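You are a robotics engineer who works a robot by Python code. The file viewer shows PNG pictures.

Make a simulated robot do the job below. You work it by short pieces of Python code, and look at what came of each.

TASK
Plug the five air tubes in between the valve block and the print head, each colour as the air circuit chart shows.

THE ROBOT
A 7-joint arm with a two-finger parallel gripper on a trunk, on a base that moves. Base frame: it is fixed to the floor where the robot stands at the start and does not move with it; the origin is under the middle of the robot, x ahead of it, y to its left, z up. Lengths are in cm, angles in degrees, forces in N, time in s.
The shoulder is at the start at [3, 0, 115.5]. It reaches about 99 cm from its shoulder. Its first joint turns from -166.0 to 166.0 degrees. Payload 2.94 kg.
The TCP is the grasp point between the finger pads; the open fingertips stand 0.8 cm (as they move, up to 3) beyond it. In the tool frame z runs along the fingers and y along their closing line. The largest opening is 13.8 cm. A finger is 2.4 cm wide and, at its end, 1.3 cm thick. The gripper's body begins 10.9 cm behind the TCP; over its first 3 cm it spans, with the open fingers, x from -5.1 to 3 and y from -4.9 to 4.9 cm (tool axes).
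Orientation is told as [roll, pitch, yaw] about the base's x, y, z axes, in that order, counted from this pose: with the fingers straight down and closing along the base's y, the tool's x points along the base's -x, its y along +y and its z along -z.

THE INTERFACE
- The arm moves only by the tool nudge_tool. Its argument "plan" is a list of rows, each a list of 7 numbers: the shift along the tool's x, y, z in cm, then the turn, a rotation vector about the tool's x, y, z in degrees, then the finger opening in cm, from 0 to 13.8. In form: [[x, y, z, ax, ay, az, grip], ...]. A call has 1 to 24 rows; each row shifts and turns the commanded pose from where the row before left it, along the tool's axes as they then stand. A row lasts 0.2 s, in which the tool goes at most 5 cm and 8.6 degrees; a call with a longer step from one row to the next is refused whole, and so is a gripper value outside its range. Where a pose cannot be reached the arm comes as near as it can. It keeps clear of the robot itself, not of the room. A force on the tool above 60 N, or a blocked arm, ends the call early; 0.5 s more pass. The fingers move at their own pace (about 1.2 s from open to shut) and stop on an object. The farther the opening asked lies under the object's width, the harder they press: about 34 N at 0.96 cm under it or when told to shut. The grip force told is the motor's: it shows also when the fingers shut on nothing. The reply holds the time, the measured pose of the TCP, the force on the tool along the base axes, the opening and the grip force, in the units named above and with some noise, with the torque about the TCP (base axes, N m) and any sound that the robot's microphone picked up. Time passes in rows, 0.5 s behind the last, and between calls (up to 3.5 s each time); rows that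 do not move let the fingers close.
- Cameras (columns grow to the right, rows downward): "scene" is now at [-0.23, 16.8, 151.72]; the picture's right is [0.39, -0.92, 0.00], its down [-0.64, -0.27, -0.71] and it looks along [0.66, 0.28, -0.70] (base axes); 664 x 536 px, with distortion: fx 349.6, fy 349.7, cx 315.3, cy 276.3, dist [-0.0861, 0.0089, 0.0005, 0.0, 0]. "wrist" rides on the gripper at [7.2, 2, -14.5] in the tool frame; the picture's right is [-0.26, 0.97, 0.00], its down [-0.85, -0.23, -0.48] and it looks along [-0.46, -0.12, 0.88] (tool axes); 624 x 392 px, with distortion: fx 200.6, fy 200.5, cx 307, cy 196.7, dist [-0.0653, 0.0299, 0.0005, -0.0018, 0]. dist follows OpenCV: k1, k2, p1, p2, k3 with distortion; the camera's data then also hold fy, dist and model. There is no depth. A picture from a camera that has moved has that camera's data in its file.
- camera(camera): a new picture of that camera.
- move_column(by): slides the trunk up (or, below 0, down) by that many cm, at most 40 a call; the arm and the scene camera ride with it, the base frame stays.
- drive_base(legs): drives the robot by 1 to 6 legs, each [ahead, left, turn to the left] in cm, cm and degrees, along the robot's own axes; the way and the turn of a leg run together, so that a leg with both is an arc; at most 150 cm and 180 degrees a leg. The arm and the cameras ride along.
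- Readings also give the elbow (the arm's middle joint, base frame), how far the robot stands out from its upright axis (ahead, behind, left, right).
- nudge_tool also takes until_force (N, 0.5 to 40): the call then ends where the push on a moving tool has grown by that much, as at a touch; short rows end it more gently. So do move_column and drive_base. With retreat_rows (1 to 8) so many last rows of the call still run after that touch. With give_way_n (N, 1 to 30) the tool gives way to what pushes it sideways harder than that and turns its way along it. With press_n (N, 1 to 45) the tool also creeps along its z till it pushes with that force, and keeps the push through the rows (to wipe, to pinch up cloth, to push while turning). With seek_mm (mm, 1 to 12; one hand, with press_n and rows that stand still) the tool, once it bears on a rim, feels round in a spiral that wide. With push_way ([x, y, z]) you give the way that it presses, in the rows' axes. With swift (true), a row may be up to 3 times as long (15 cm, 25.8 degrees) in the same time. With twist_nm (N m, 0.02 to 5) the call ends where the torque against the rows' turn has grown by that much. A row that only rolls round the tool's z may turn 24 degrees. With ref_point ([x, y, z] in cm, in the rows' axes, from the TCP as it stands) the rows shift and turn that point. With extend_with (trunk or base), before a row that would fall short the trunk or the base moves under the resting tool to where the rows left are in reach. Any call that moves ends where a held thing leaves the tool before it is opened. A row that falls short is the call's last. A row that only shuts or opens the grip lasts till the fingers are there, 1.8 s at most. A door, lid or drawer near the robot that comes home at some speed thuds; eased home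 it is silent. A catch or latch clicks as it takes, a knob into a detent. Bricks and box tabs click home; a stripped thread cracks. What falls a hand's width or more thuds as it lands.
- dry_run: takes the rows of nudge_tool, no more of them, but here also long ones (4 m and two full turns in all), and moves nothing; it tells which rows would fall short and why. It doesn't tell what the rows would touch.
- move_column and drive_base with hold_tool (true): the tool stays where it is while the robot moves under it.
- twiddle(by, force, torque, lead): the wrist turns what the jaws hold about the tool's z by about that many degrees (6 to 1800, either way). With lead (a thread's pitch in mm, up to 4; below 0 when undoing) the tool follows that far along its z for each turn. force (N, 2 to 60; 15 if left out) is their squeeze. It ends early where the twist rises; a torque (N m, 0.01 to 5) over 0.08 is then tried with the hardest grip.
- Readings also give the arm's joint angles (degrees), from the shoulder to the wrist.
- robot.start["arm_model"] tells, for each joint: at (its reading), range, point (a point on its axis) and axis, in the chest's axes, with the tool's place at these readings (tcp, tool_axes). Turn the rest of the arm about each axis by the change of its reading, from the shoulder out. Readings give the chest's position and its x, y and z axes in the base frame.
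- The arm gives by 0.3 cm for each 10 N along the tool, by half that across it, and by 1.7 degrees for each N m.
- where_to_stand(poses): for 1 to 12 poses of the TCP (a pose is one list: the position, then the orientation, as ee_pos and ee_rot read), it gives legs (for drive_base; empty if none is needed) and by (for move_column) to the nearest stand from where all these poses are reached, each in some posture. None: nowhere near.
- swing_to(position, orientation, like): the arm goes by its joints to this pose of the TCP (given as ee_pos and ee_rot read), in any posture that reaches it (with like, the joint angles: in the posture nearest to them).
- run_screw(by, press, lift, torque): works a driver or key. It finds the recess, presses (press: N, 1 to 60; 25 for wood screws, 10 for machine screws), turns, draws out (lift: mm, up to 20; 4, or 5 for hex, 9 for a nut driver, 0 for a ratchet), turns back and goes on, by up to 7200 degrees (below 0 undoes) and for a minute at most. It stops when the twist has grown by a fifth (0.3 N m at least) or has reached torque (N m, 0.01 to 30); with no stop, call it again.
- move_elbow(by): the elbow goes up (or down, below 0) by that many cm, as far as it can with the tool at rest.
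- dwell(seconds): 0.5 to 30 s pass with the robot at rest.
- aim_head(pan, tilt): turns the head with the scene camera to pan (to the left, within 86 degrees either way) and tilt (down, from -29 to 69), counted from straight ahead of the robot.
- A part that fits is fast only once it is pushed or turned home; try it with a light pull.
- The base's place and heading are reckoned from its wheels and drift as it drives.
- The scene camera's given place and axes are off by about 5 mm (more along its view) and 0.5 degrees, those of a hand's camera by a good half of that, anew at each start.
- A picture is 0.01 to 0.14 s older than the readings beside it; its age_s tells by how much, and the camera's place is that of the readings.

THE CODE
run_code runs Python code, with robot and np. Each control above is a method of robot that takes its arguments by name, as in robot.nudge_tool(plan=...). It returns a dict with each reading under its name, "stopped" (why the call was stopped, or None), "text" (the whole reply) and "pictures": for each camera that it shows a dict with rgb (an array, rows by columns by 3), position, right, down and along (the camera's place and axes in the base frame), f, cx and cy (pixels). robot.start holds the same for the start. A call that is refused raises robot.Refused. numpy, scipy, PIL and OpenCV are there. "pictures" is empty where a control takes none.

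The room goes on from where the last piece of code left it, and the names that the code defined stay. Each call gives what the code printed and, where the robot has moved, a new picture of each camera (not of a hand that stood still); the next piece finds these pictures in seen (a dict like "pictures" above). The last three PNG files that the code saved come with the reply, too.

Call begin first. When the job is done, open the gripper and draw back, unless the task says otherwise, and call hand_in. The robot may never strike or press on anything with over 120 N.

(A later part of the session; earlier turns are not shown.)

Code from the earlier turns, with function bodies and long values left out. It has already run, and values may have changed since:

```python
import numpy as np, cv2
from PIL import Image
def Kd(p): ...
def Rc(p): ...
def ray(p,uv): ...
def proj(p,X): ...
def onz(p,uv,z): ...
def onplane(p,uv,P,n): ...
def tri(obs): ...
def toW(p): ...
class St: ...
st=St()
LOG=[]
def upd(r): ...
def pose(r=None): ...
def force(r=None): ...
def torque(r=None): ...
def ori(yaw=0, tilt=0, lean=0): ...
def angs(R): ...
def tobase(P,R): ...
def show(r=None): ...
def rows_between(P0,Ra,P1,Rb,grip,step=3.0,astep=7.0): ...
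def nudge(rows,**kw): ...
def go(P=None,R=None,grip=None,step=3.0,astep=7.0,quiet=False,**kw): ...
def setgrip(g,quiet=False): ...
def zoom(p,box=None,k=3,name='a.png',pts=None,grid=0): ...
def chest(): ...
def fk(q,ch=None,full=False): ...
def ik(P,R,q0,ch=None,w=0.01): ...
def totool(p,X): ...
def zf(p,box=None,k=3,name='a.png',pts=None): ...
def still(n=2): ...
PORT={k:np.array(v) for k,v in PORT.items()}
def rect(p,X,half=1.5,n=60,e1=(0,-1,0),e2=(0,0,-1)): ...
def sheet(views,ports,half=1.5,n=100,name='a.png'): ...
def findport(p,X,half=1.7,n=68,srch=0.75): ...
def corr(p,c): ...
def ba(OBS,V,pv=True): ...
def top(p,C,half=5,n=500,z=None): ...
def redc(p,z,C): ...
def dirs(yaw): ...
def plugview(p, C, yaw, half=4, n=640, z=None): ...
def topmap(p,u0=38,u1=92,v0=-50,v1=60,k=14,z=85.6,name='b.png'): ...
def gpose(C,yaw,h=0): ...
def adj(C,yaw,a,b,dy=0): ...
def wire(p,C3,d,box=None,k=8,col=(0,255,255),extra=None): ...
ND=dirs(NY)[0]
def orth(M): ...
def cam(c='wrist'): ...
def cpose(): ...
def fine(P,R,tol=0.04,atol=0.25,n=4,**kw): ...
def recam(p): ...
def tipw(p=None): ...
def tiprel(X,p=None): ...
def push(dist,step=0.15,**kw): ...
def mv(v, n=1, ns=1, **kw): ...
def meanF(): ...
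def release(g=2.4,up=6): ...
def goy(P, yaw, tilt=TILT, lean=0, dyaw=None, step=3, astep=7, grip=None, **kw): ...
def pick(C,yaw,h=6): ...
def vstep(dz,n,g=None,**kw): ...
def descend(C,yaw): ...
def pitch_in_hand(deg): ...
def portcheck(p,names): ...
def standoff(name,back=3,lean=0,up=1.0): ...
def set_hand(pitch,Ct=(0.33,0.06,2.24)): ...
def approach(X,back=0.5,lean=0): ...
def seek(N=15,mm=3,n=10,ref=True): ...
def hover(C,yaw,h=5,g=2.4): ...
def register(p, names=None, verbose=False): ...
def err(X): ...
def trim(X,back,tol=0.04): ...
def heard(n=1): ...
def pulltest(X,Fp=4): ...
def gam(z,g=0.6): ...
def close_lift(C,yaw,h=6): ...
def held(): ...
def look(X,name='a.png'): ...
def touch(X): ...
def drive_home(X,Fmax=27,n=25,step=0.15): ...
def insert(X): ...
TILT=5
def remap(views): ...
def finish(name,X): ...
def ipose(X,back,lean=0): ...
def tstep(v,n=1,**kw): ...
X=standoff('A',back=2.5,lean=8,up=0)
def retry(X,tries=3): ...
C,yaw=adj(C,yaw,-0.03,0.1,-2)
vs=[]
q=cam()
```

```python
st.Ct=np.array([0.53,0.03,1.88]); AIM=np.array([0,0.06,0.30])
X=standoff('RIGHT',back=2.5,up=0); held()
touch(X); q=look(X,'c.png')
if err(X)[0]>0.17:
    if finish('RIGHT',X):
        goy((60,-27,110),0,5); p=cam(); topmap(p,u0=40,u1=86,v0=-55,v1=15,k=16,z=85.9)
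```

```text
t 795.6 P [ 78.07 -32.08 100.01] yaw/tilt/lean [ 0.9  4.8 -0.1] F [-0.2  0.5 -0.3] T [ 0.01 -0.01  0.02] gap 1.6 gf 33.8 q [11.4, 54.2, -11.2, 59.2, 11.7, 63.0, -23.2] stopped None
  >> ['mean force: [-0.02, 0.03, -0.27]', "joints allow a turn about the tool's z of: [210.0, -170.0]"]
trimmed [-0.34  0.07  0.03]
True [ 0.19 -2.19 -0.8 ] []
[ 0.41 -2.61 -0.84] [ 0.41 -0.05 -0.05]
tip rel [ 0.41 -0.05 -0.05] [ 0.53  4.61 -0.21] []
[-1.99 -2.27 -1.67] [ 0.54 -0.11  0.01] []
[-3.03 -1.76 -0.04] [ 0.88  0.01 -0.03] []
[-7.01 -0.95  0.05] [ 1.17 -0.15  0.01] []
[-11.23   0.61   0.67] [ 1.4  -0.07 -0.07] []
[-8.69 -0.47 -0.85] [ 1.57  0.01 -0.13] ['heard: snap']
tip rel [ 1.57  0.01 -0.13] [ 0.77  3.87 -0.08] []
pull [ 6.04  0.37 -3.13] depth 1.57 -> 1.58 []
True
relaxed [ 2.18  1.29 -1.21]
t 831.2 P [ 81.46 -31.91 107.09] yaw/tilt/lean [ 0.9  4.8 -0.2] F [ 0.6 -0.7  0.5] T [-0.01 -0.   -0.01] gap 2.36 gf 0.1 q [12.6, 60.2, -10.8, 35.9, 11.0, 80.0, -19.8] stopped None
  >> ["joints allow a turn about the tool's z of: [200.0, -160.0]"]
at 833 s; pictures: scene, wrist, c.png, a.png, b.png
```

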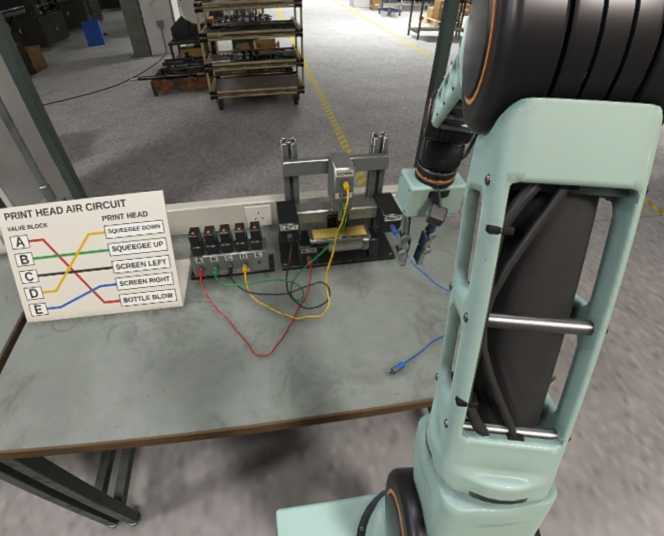

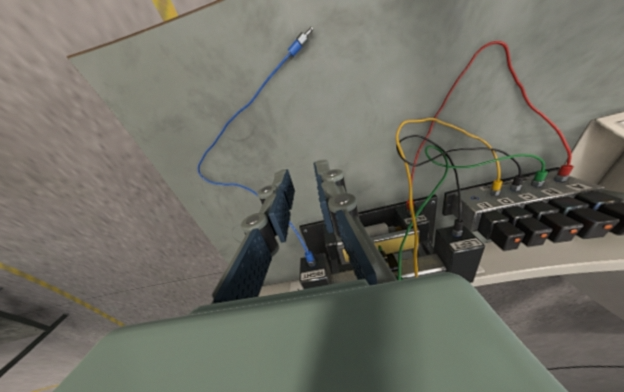

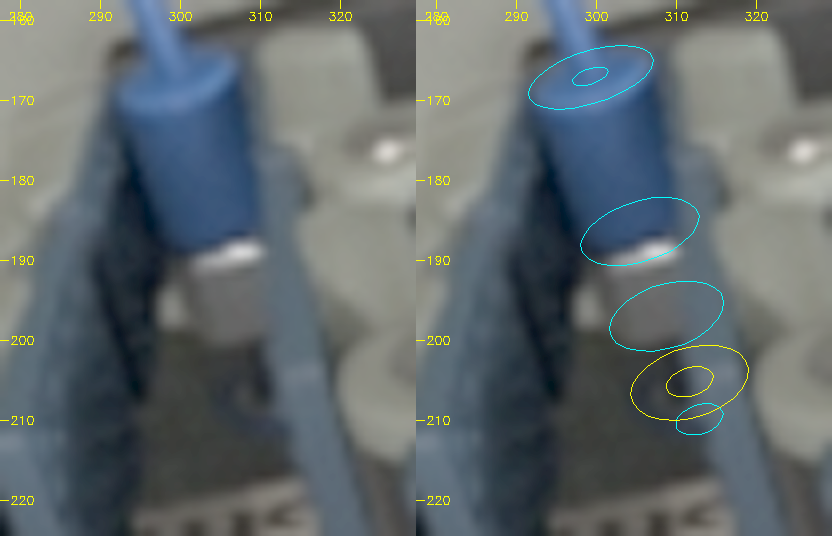

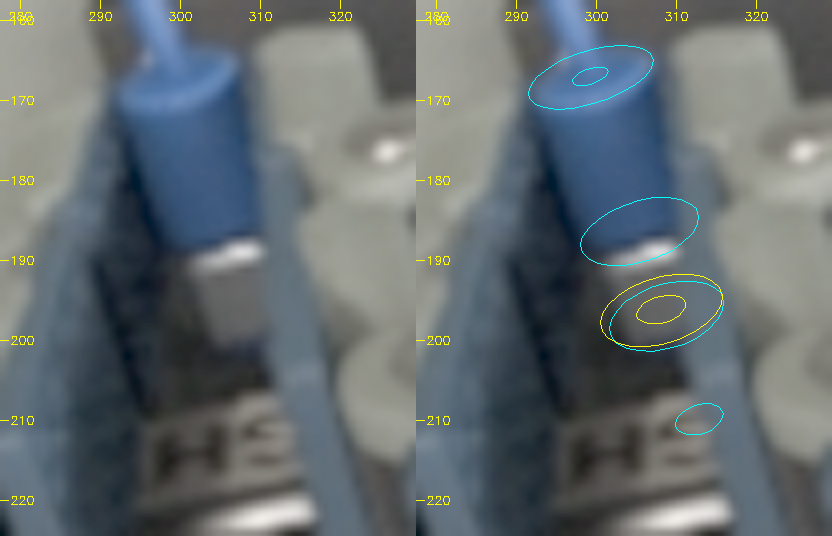

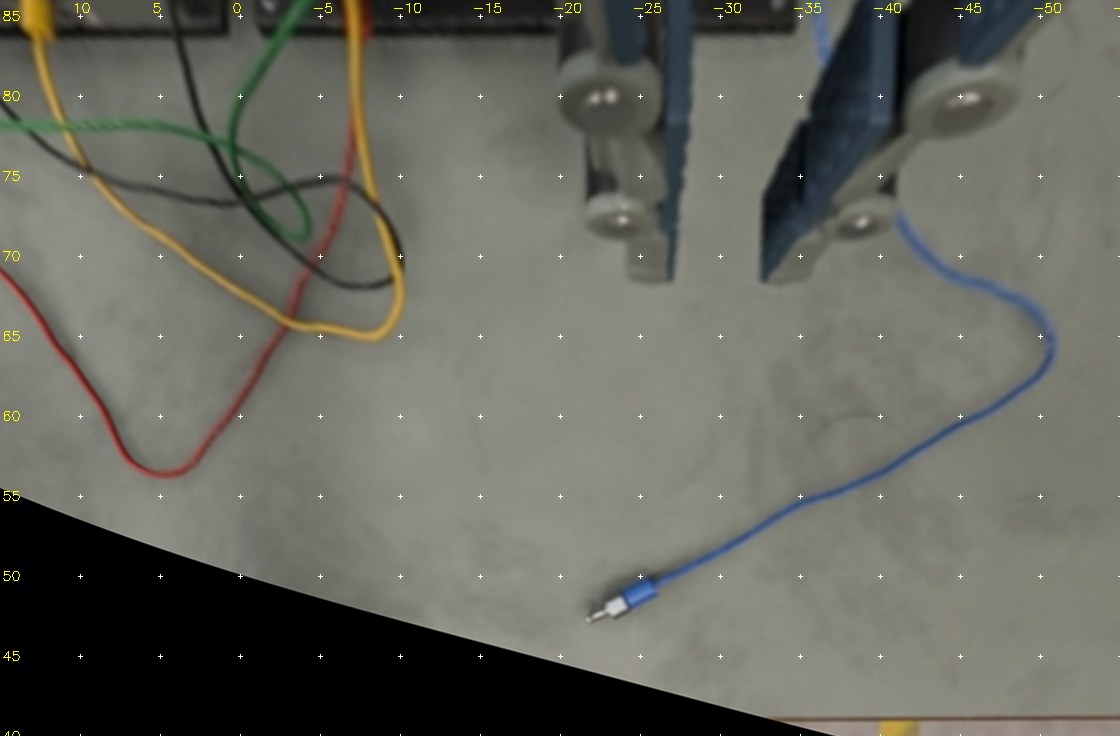

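```python
for k in PORT: PORT[k]=PORT[k]+np.array([0.25,0,-0.13])
AIM=np.array([0,0.04,0.36])
C=np.array([48.9,-25.0]); yaw=119
goy(gpose(C,yaw,13)[0],yaw,TILT)
p=hover(C,yaw,h=7)
```

```text
t 838.5 P [ 48.76 -24.64  95.14] yaw/tilt/lean [118.9   5.3   0.1] F [0.6 0.  0.3] T [0.   0.04 0.  ] gap 2.36 gf 0.1 q [25.3, 24.3, 5.7, 125.3, 1.9, 34.5, -140.2] stopped None
  >> ['mean force: [-0.31, 0.05, 0.39]', "joints allow a turn about the tool's z of: [360.0, -90.0]"]
at 839 s; pictures: scene, wrist, a.png
```

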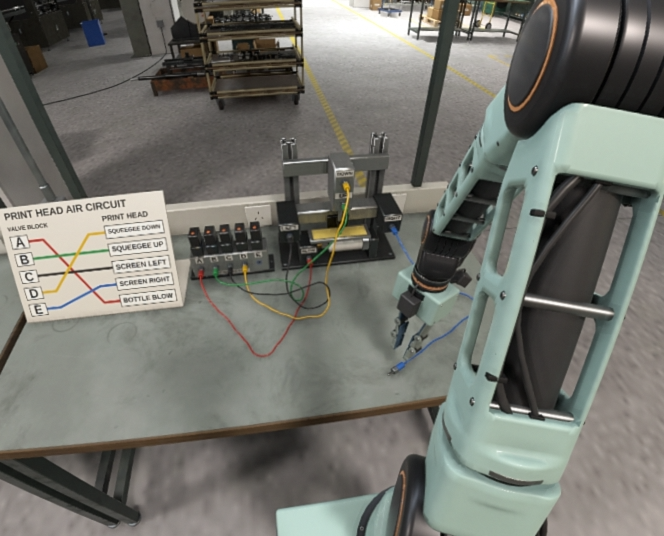

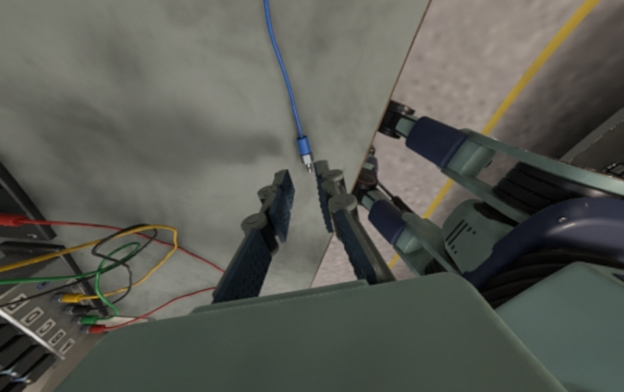

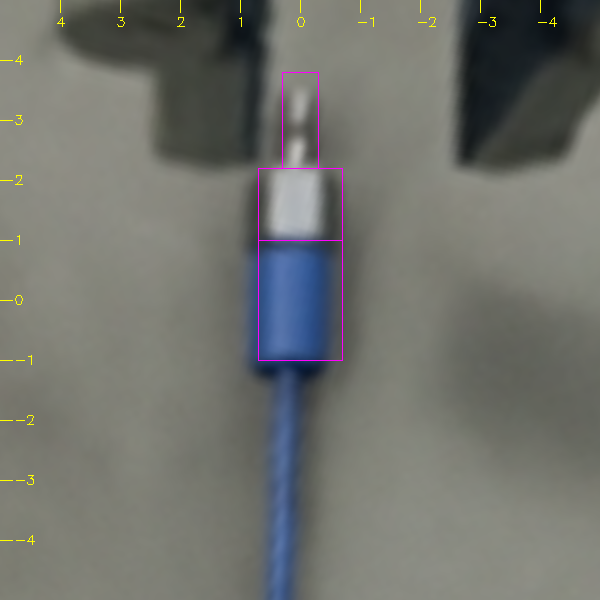

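```python
C,yaw=adj(C,yaw,-0.13,0.18,-2); st.yaw=yaw
p0,p1=pick(C,yaw,h=5); held()
goy((54,-11,93),95,TILT,step=1.5,astep=6,until_force=4); held()
goy((57,0,95),60,TILT,step=1.5,astep=6,until_force=4); held()
goy((63,5,100),10,TILT,step=1.5,astep=6,until_force=4); held()
goy((73,6.6,99.5),0.5,TILT,step=1.5,astep=6,until_force=4); held(); print(meanF())
q=cam(); portcheck(q,['E']); zoom(q,(200,60,440,290),4,'b.png',grid=20,pts=[proj(q,PORT['E'])])
P,R=ipose(PORT['E']+AIM,-2.2); print(goy(P,*angs(R),step=5,dry=True), ik(P,R,st.r['joint angles']))
```

```text
touch True [ 0.11 -0.02 -2.38] 87.88557093570172
plug in tool [0.28 0.13 1.87]
touch2 True 87.8458879873063
F [-0.19  0.06 -0.02] gap 1.61
[ 48.65 -24.93  87.92] [117.42   4.64   0.07]
plug in tool [0.46 0.05 1.89] [-1.    0.    0.08]
t 850.2 P [ 48.78 -24.94  92.89] yaw/tilt/lean [117.4   4.6  -0.2] F [-0.3 -0.1 -0.3] T [ 0.05  0.02 -0.01] gap 1.61 gf 30.6 q [26.3, 27.3, 6.2, 126.1, 0.6, 30.2, -138.3] stopped None
  >> ['mean force: [-0.15, -0.09, -0.28]', "joints allow a turn about the tool's z of: [360.0, -90.0]"]
[-0.03 -0.15 -0.01]

every row is in reach (array([-22.6 ,  72.82, -22.76,  38.61,  22.28,  66.79,   7.84]), np.float64(0.0005095679774908871))
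at 871 s; pictures: scene, wrist, a.png, b.png
```

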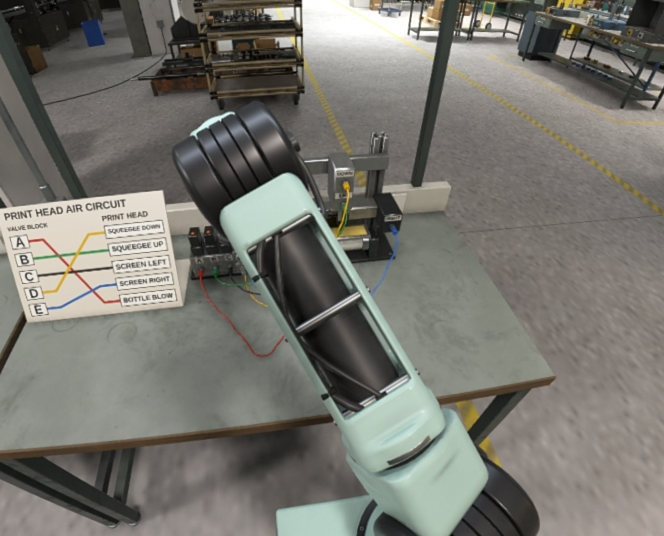

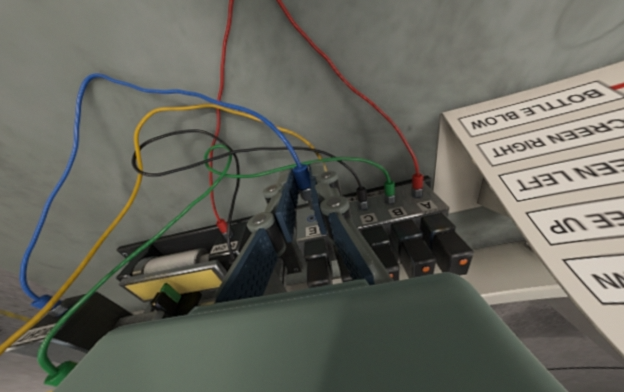

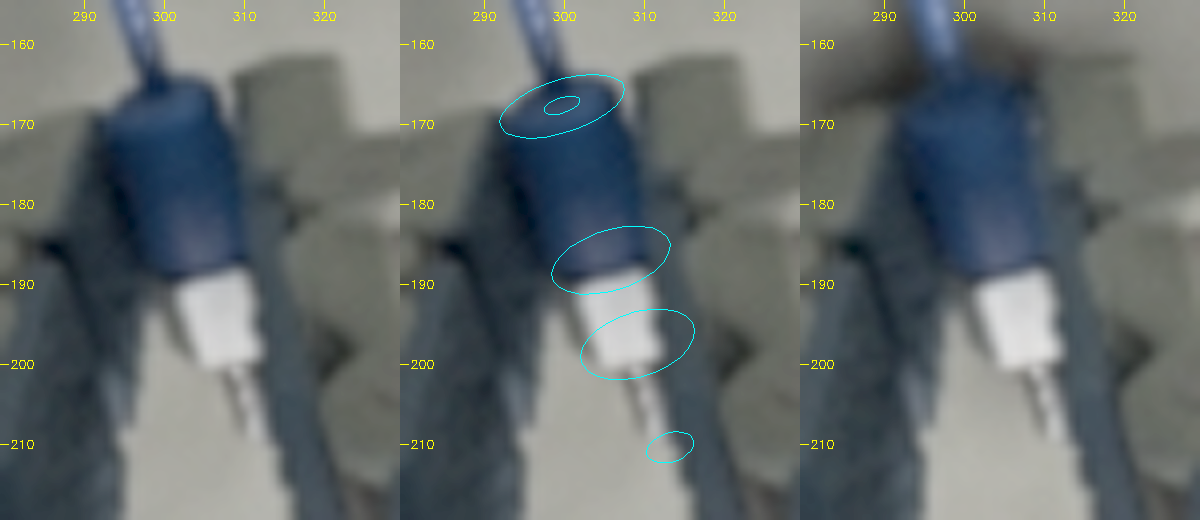

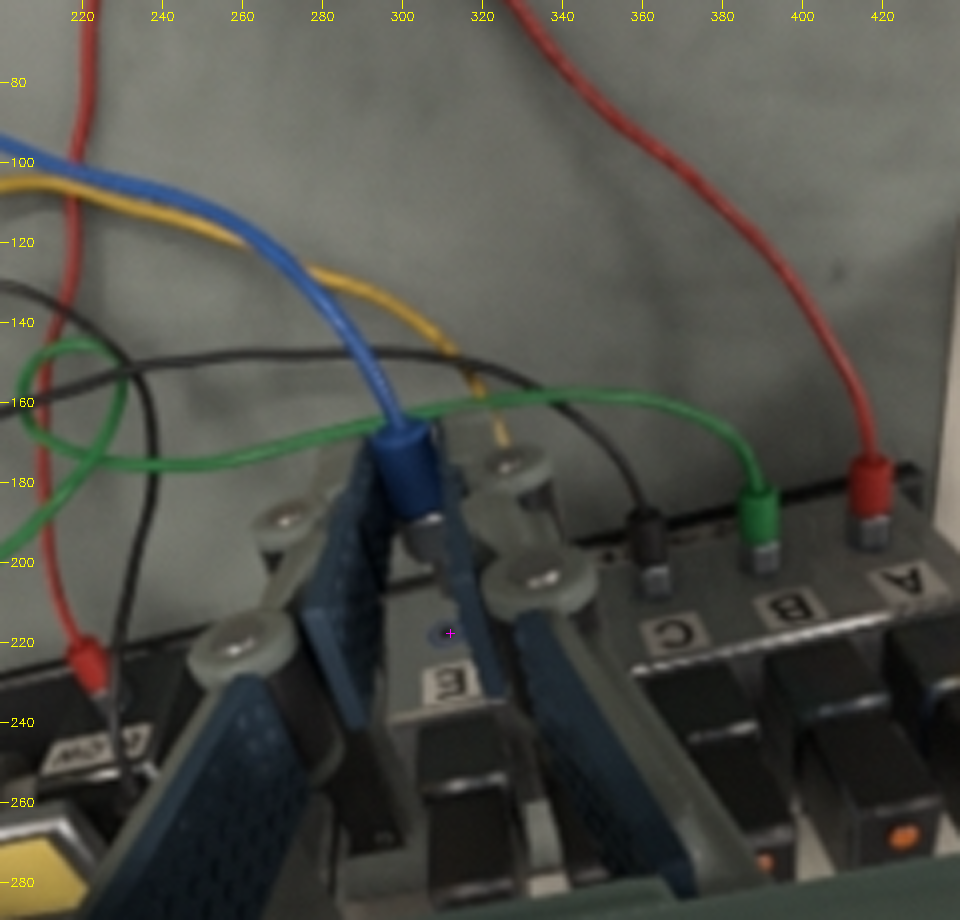

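```python
st.Ct=np.array([0.52,0.03,1.88])
goy((78,6.9,98.5),0.5,TILT,step=1.5,until_force=4); held()
goy((78,6.9,94.5),0.5,TILT,step=1,until_force=4); held(); still()
q=cam(); dE=findport(q,PORT['E']); print(dE['Y']-PORT['E'],dE['q']); zoom(q,(260,140,360,250),7,'b.png',grid=10,pts=[proj(q,PORT['E'])])
X=PORT['E']+AIM
P,R=ipose(X,2.2); goy(P+[0,0,2.5],*angs(R),step=1,until_force=4); goy(P,*angs(R),step=0.7,until_force=4); held(); print(meanF())
fine(P,R,tol=0.12,atol=0.5,n=2)
touch(X); q=look(X)
```

```text
[ 0.    0.02 -0.17] 0.5114151418246214
[-0.08 -0.24 -0.29]
trimmed [-0.37 -0.26 -0.03]
True [-1.37  1.54  1.4 ] []
[-0.54  0.19  1.52] [-0.12 -0.05  0.08]
tip rel [-0.12 -0.05  0.08] [ 0.51  4.96 -0.03] []
at 888 s; pictures: scene, wrist, b.png, a.png
```

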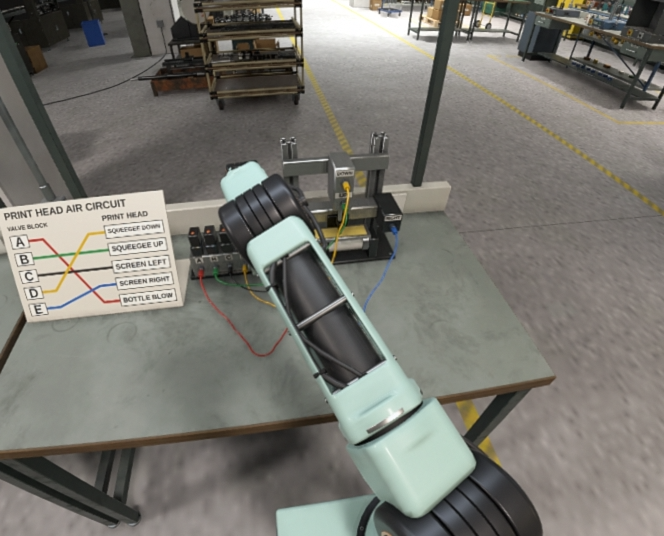

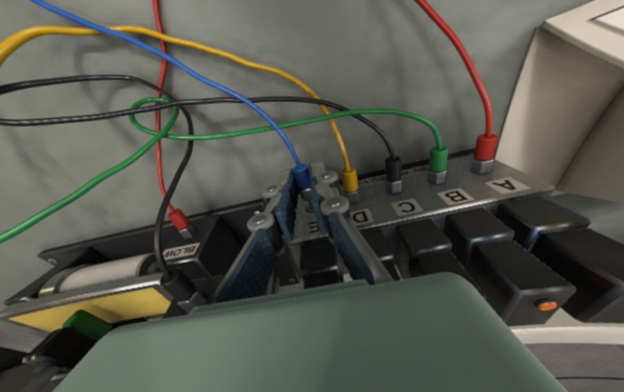

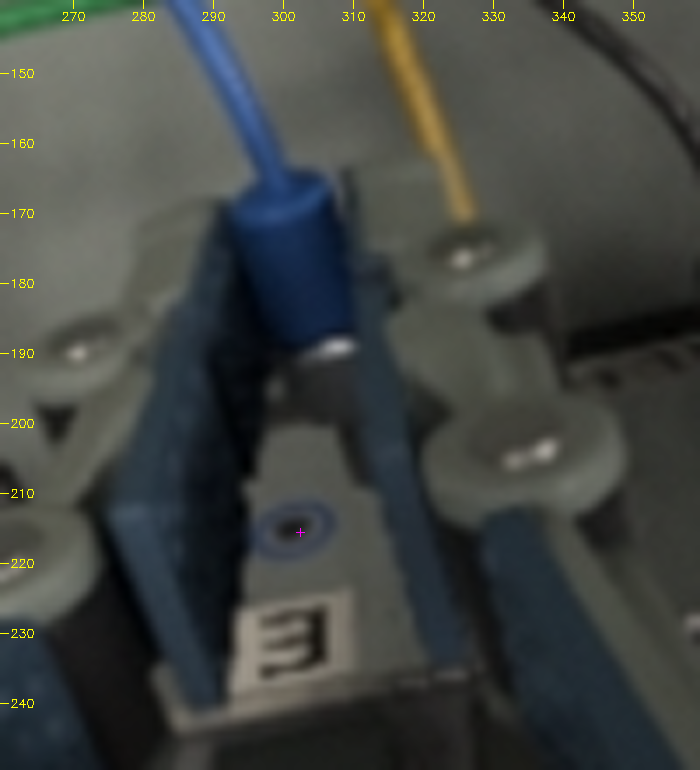

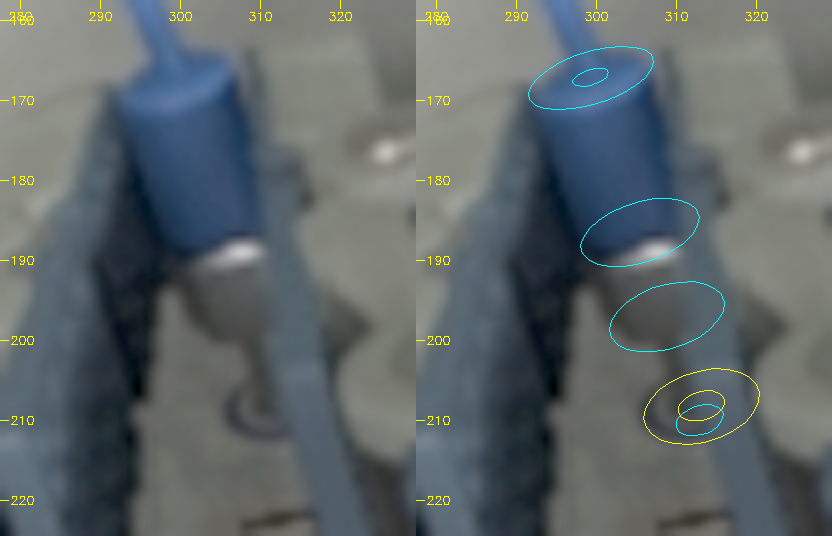

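```python
mv((0,0.02,0.06),ns=0); print(meanF())
h=drive_home(X,Fmax=7,n=6); q=look(X)
```

```text
[-0.57 -0.36 -0.05]
[-2.1   0.56  0.7 ] [ 0.03 -0.16  0.08] []
[-4.6   0.39  2.95] [ 0.52 -0.05  0.05] []
tip rel [ 0.73 -0.14  0.17] [ 0.61  4.72 -0.07] []
at 897 s; pictures: scene, wrist, a.png
```

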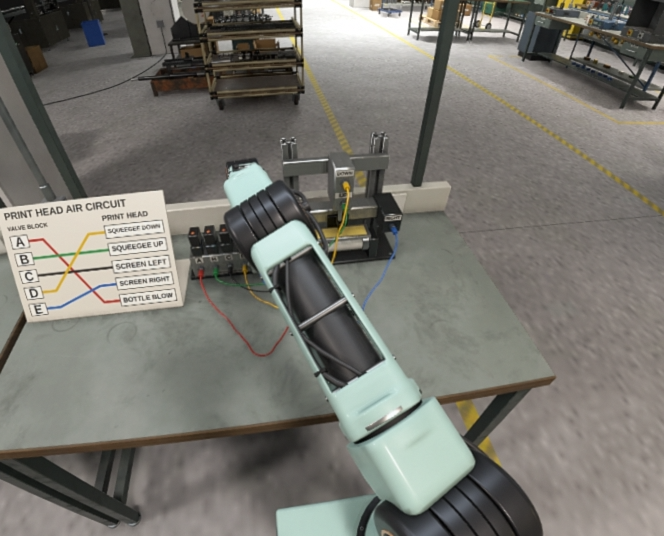

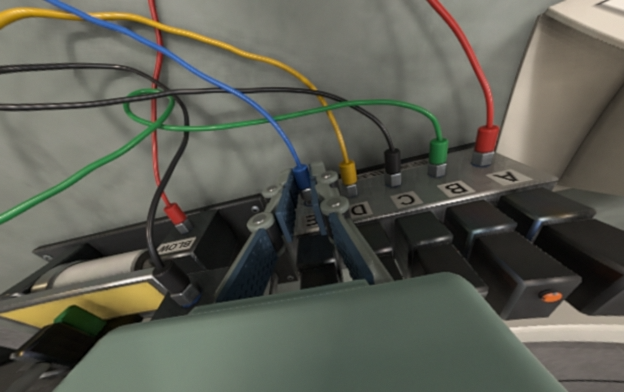

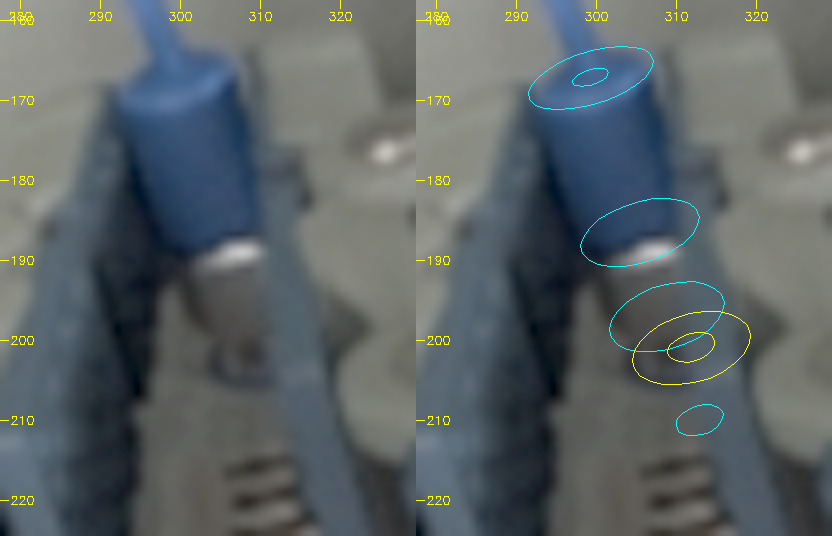

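```python
if finish('E',X):
    goy((76,5,104),0.5,5,step=1.5,until_force=4)
    goy((62,0,110),0.5,15,step=2); show()
```

```text
[-5.83 -0.02  1.14] [ 0.72 -0.11  0.12] []
[-10.43   0.09   2.27] [ 0.87 -0.1   0.07] []
[-8.47 -0.9   1.47] [ 1.28 -0.07  0.1 ] ['heard: snap']
tip rel [ 1.28 -0.07  0.1 ] [ 0.44  4.39 -0.12] []
pull [ 7.08 -0.16 -3.11] depth 1.28 -> 1.32 []
True
relaxed [0.33 0.18 0.02]
t 915.7 P [81.54  5.03 98.55] yaw/tilt/lean [ 0.4  4.9 -0.2] F [ 0.7  0.1 -0.4] T [-0.02 -0.03  0.  ] gap 2.35 gf 0.1 q [-24.2, 63.9, -23.3, 44.9, 21.0, 69.5, 7.3] stopped None
  >> ["joints allow a turn about the tool's z of: [170.0, -190.0]"]
t 921.3 P [ 61.96   0.04 110.  ] yaw/tilt/lean [ 1.  14.9  0.6] F [-0.  -0.6  0.4] T [-0.01  0.02 -0.01] gap 2.35 gf 0.0 q [-44.7, 16.7, -31.7, 109.7, 8.4, 41.7, 8.9] stopped None
  >> ["joints allow a turn about the tool's z of: [210.0, -200.0]"]
at 921 s; pictures: scene, wrist, a.png
```

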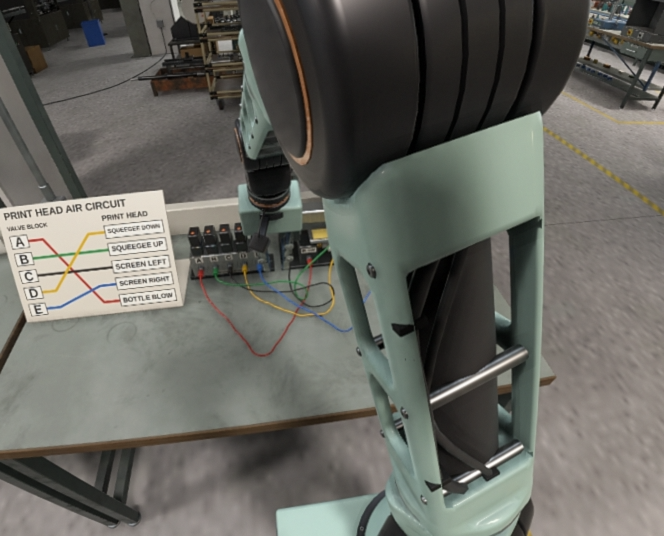

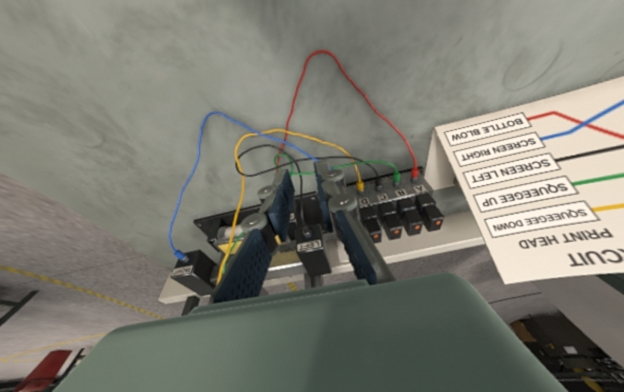

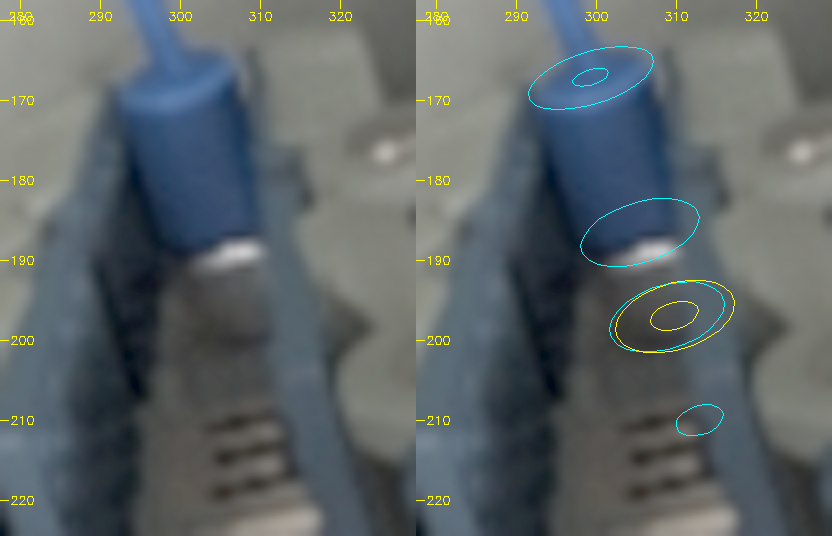

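```python
goy((66,8,108),0.5,5); setgrip(13.8,True)
goy((73,12,104),0.5,8,step=1.5,until_force=4); still(); f1=cam()
goy((63,2,112),0.5,10,step=2)
goy((62,-14,116),0.5,15,step=2); still(); f2=cam()
goy((70,-18,123),0.5,10,step=2,until_force=4); still(); f3=cam()
def crop(q,k,half=22,kk=7):
    c=proj(q,PORT[k]-1.5*ND); z=zoom(q,(c[0]-half,c[1]-half,c[0]+half,c[1]+half),kk,None)[::-1,::-1]
    z=cv2.resize(gam(z,0.7),(300,300)); cv2.putText(z,k,(5,20),0,0.7,(255,255,0),2); return z
Image.fromarray(np.vstack([np.hstack([crop(f1,k) for k in 'ABCDE']),np.hstack([crop(f2,'LEFT'),crop(f2,'BLOW'),crop(f3,'UP'),crop(f3,'DOWN'),crop(f2,'RIGHT')])])).save('a.png')
Image.fromarray(zoom(f2,(100,20,560,290),3.3,None)[::-1,::-1]).save('b.png')
goy((52,-25,122),0,5,step=2.5)
goy((40,-38,124),0,0,step=2.5); upd(robot.dwell(seconds=3)); show()
sc=cam('scene'); zoom(sc,(0,120,430,380),4,'c.png')
```

```text
t 945.7 P [ 39.92 -37.9  124.09] yaw/tilt/lean [-0.3 -0.3 -0.1] F [0.5 0.4 0.5] T [-0.03 -0.03  0.01] gap 13.8 gf 0.1 q [-15.9, -7.5, -53.7, 106.1, -6.4, 78.6, -35.8] stopped None
  >> ['mean force: [0.11, -0.1, -0.03]']
at 946 s; pictures: scene, wrist, a.png, b.png, c.png
```

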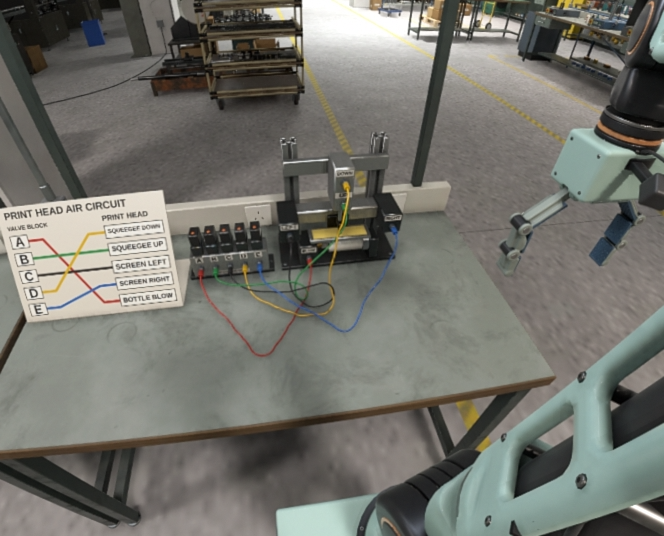

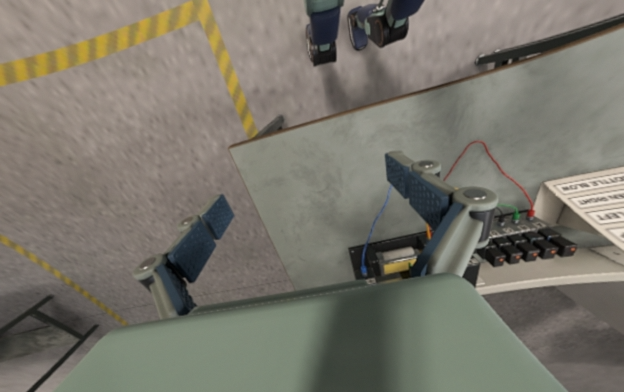

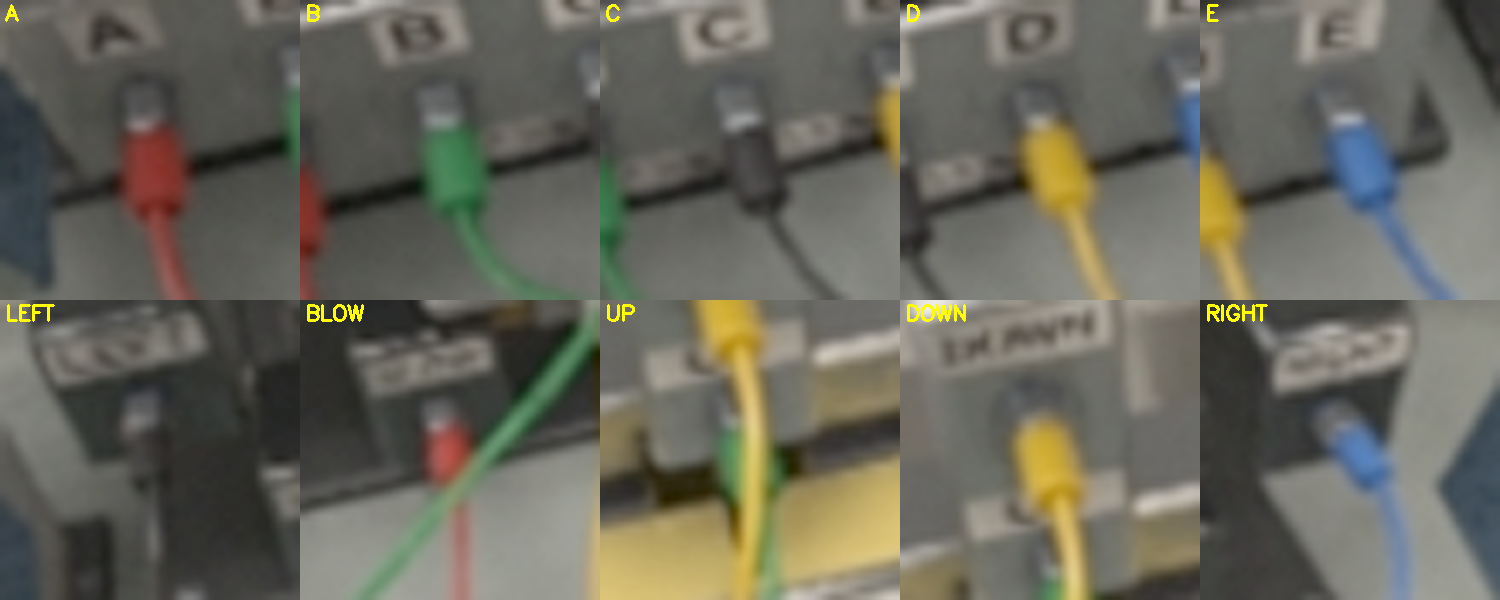

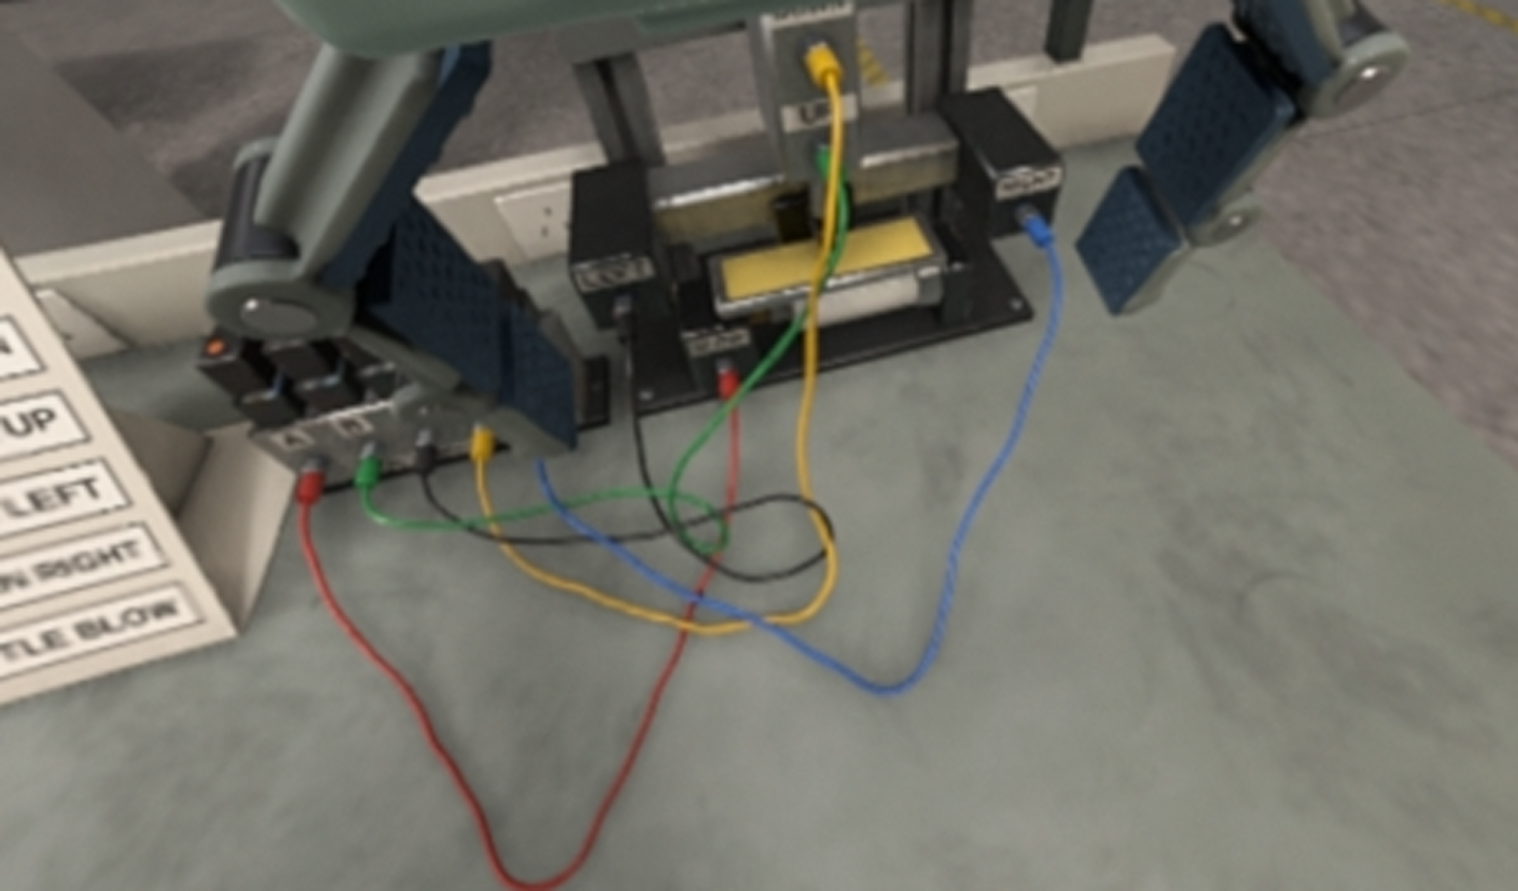

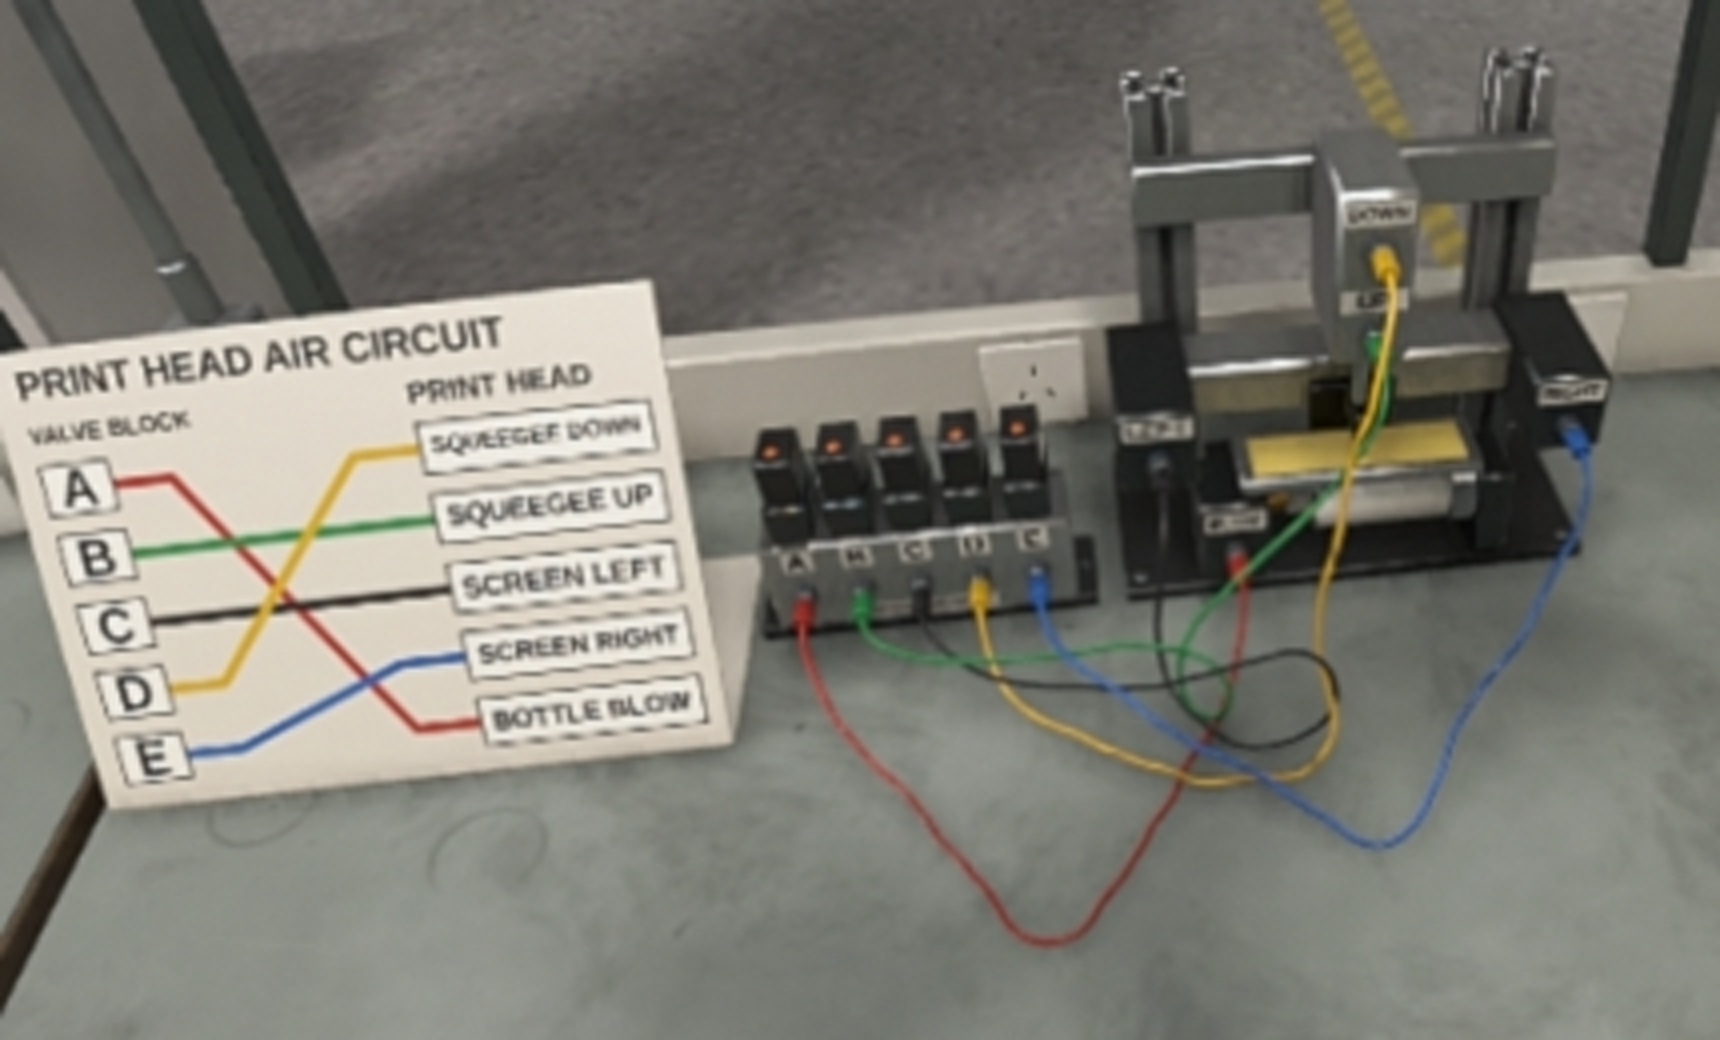

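```python
print([(l['time'],x) for l in LOG for x in l['text'].split('\n') if 'heard' in x])
print('max force read',max(np.linalg.norm(l['wrist_force']) for l in LOG))
print({l['stopped'].split(':',1)[-1][:60] for l in LOG if l['stopped']})
```

```text
[(110.3, 'heard: snap'), (261.4, 'heard: snap'), (319.2, 'heard: snap'), (384.7, 'heard: snap'), (453.3, 'heard: snap'), (585.8, 'heard: snap'), (650.2, 'heard: snap'), (746.2, 'heard: snap'), (816.9, 'heard: snap'), (903.6, 'heard: snap')]
max force read 19.444536507718563
{' the held thing left the tool; the commanded pose is now the', ' it sank and bears again, or is held from two sides; the com', ' the force on the tool changed by as much as was asked; the '}
at 946 s; pictures: none, as the robot has not moved
```

Request:
hand_in()

```text
Handed in.
```

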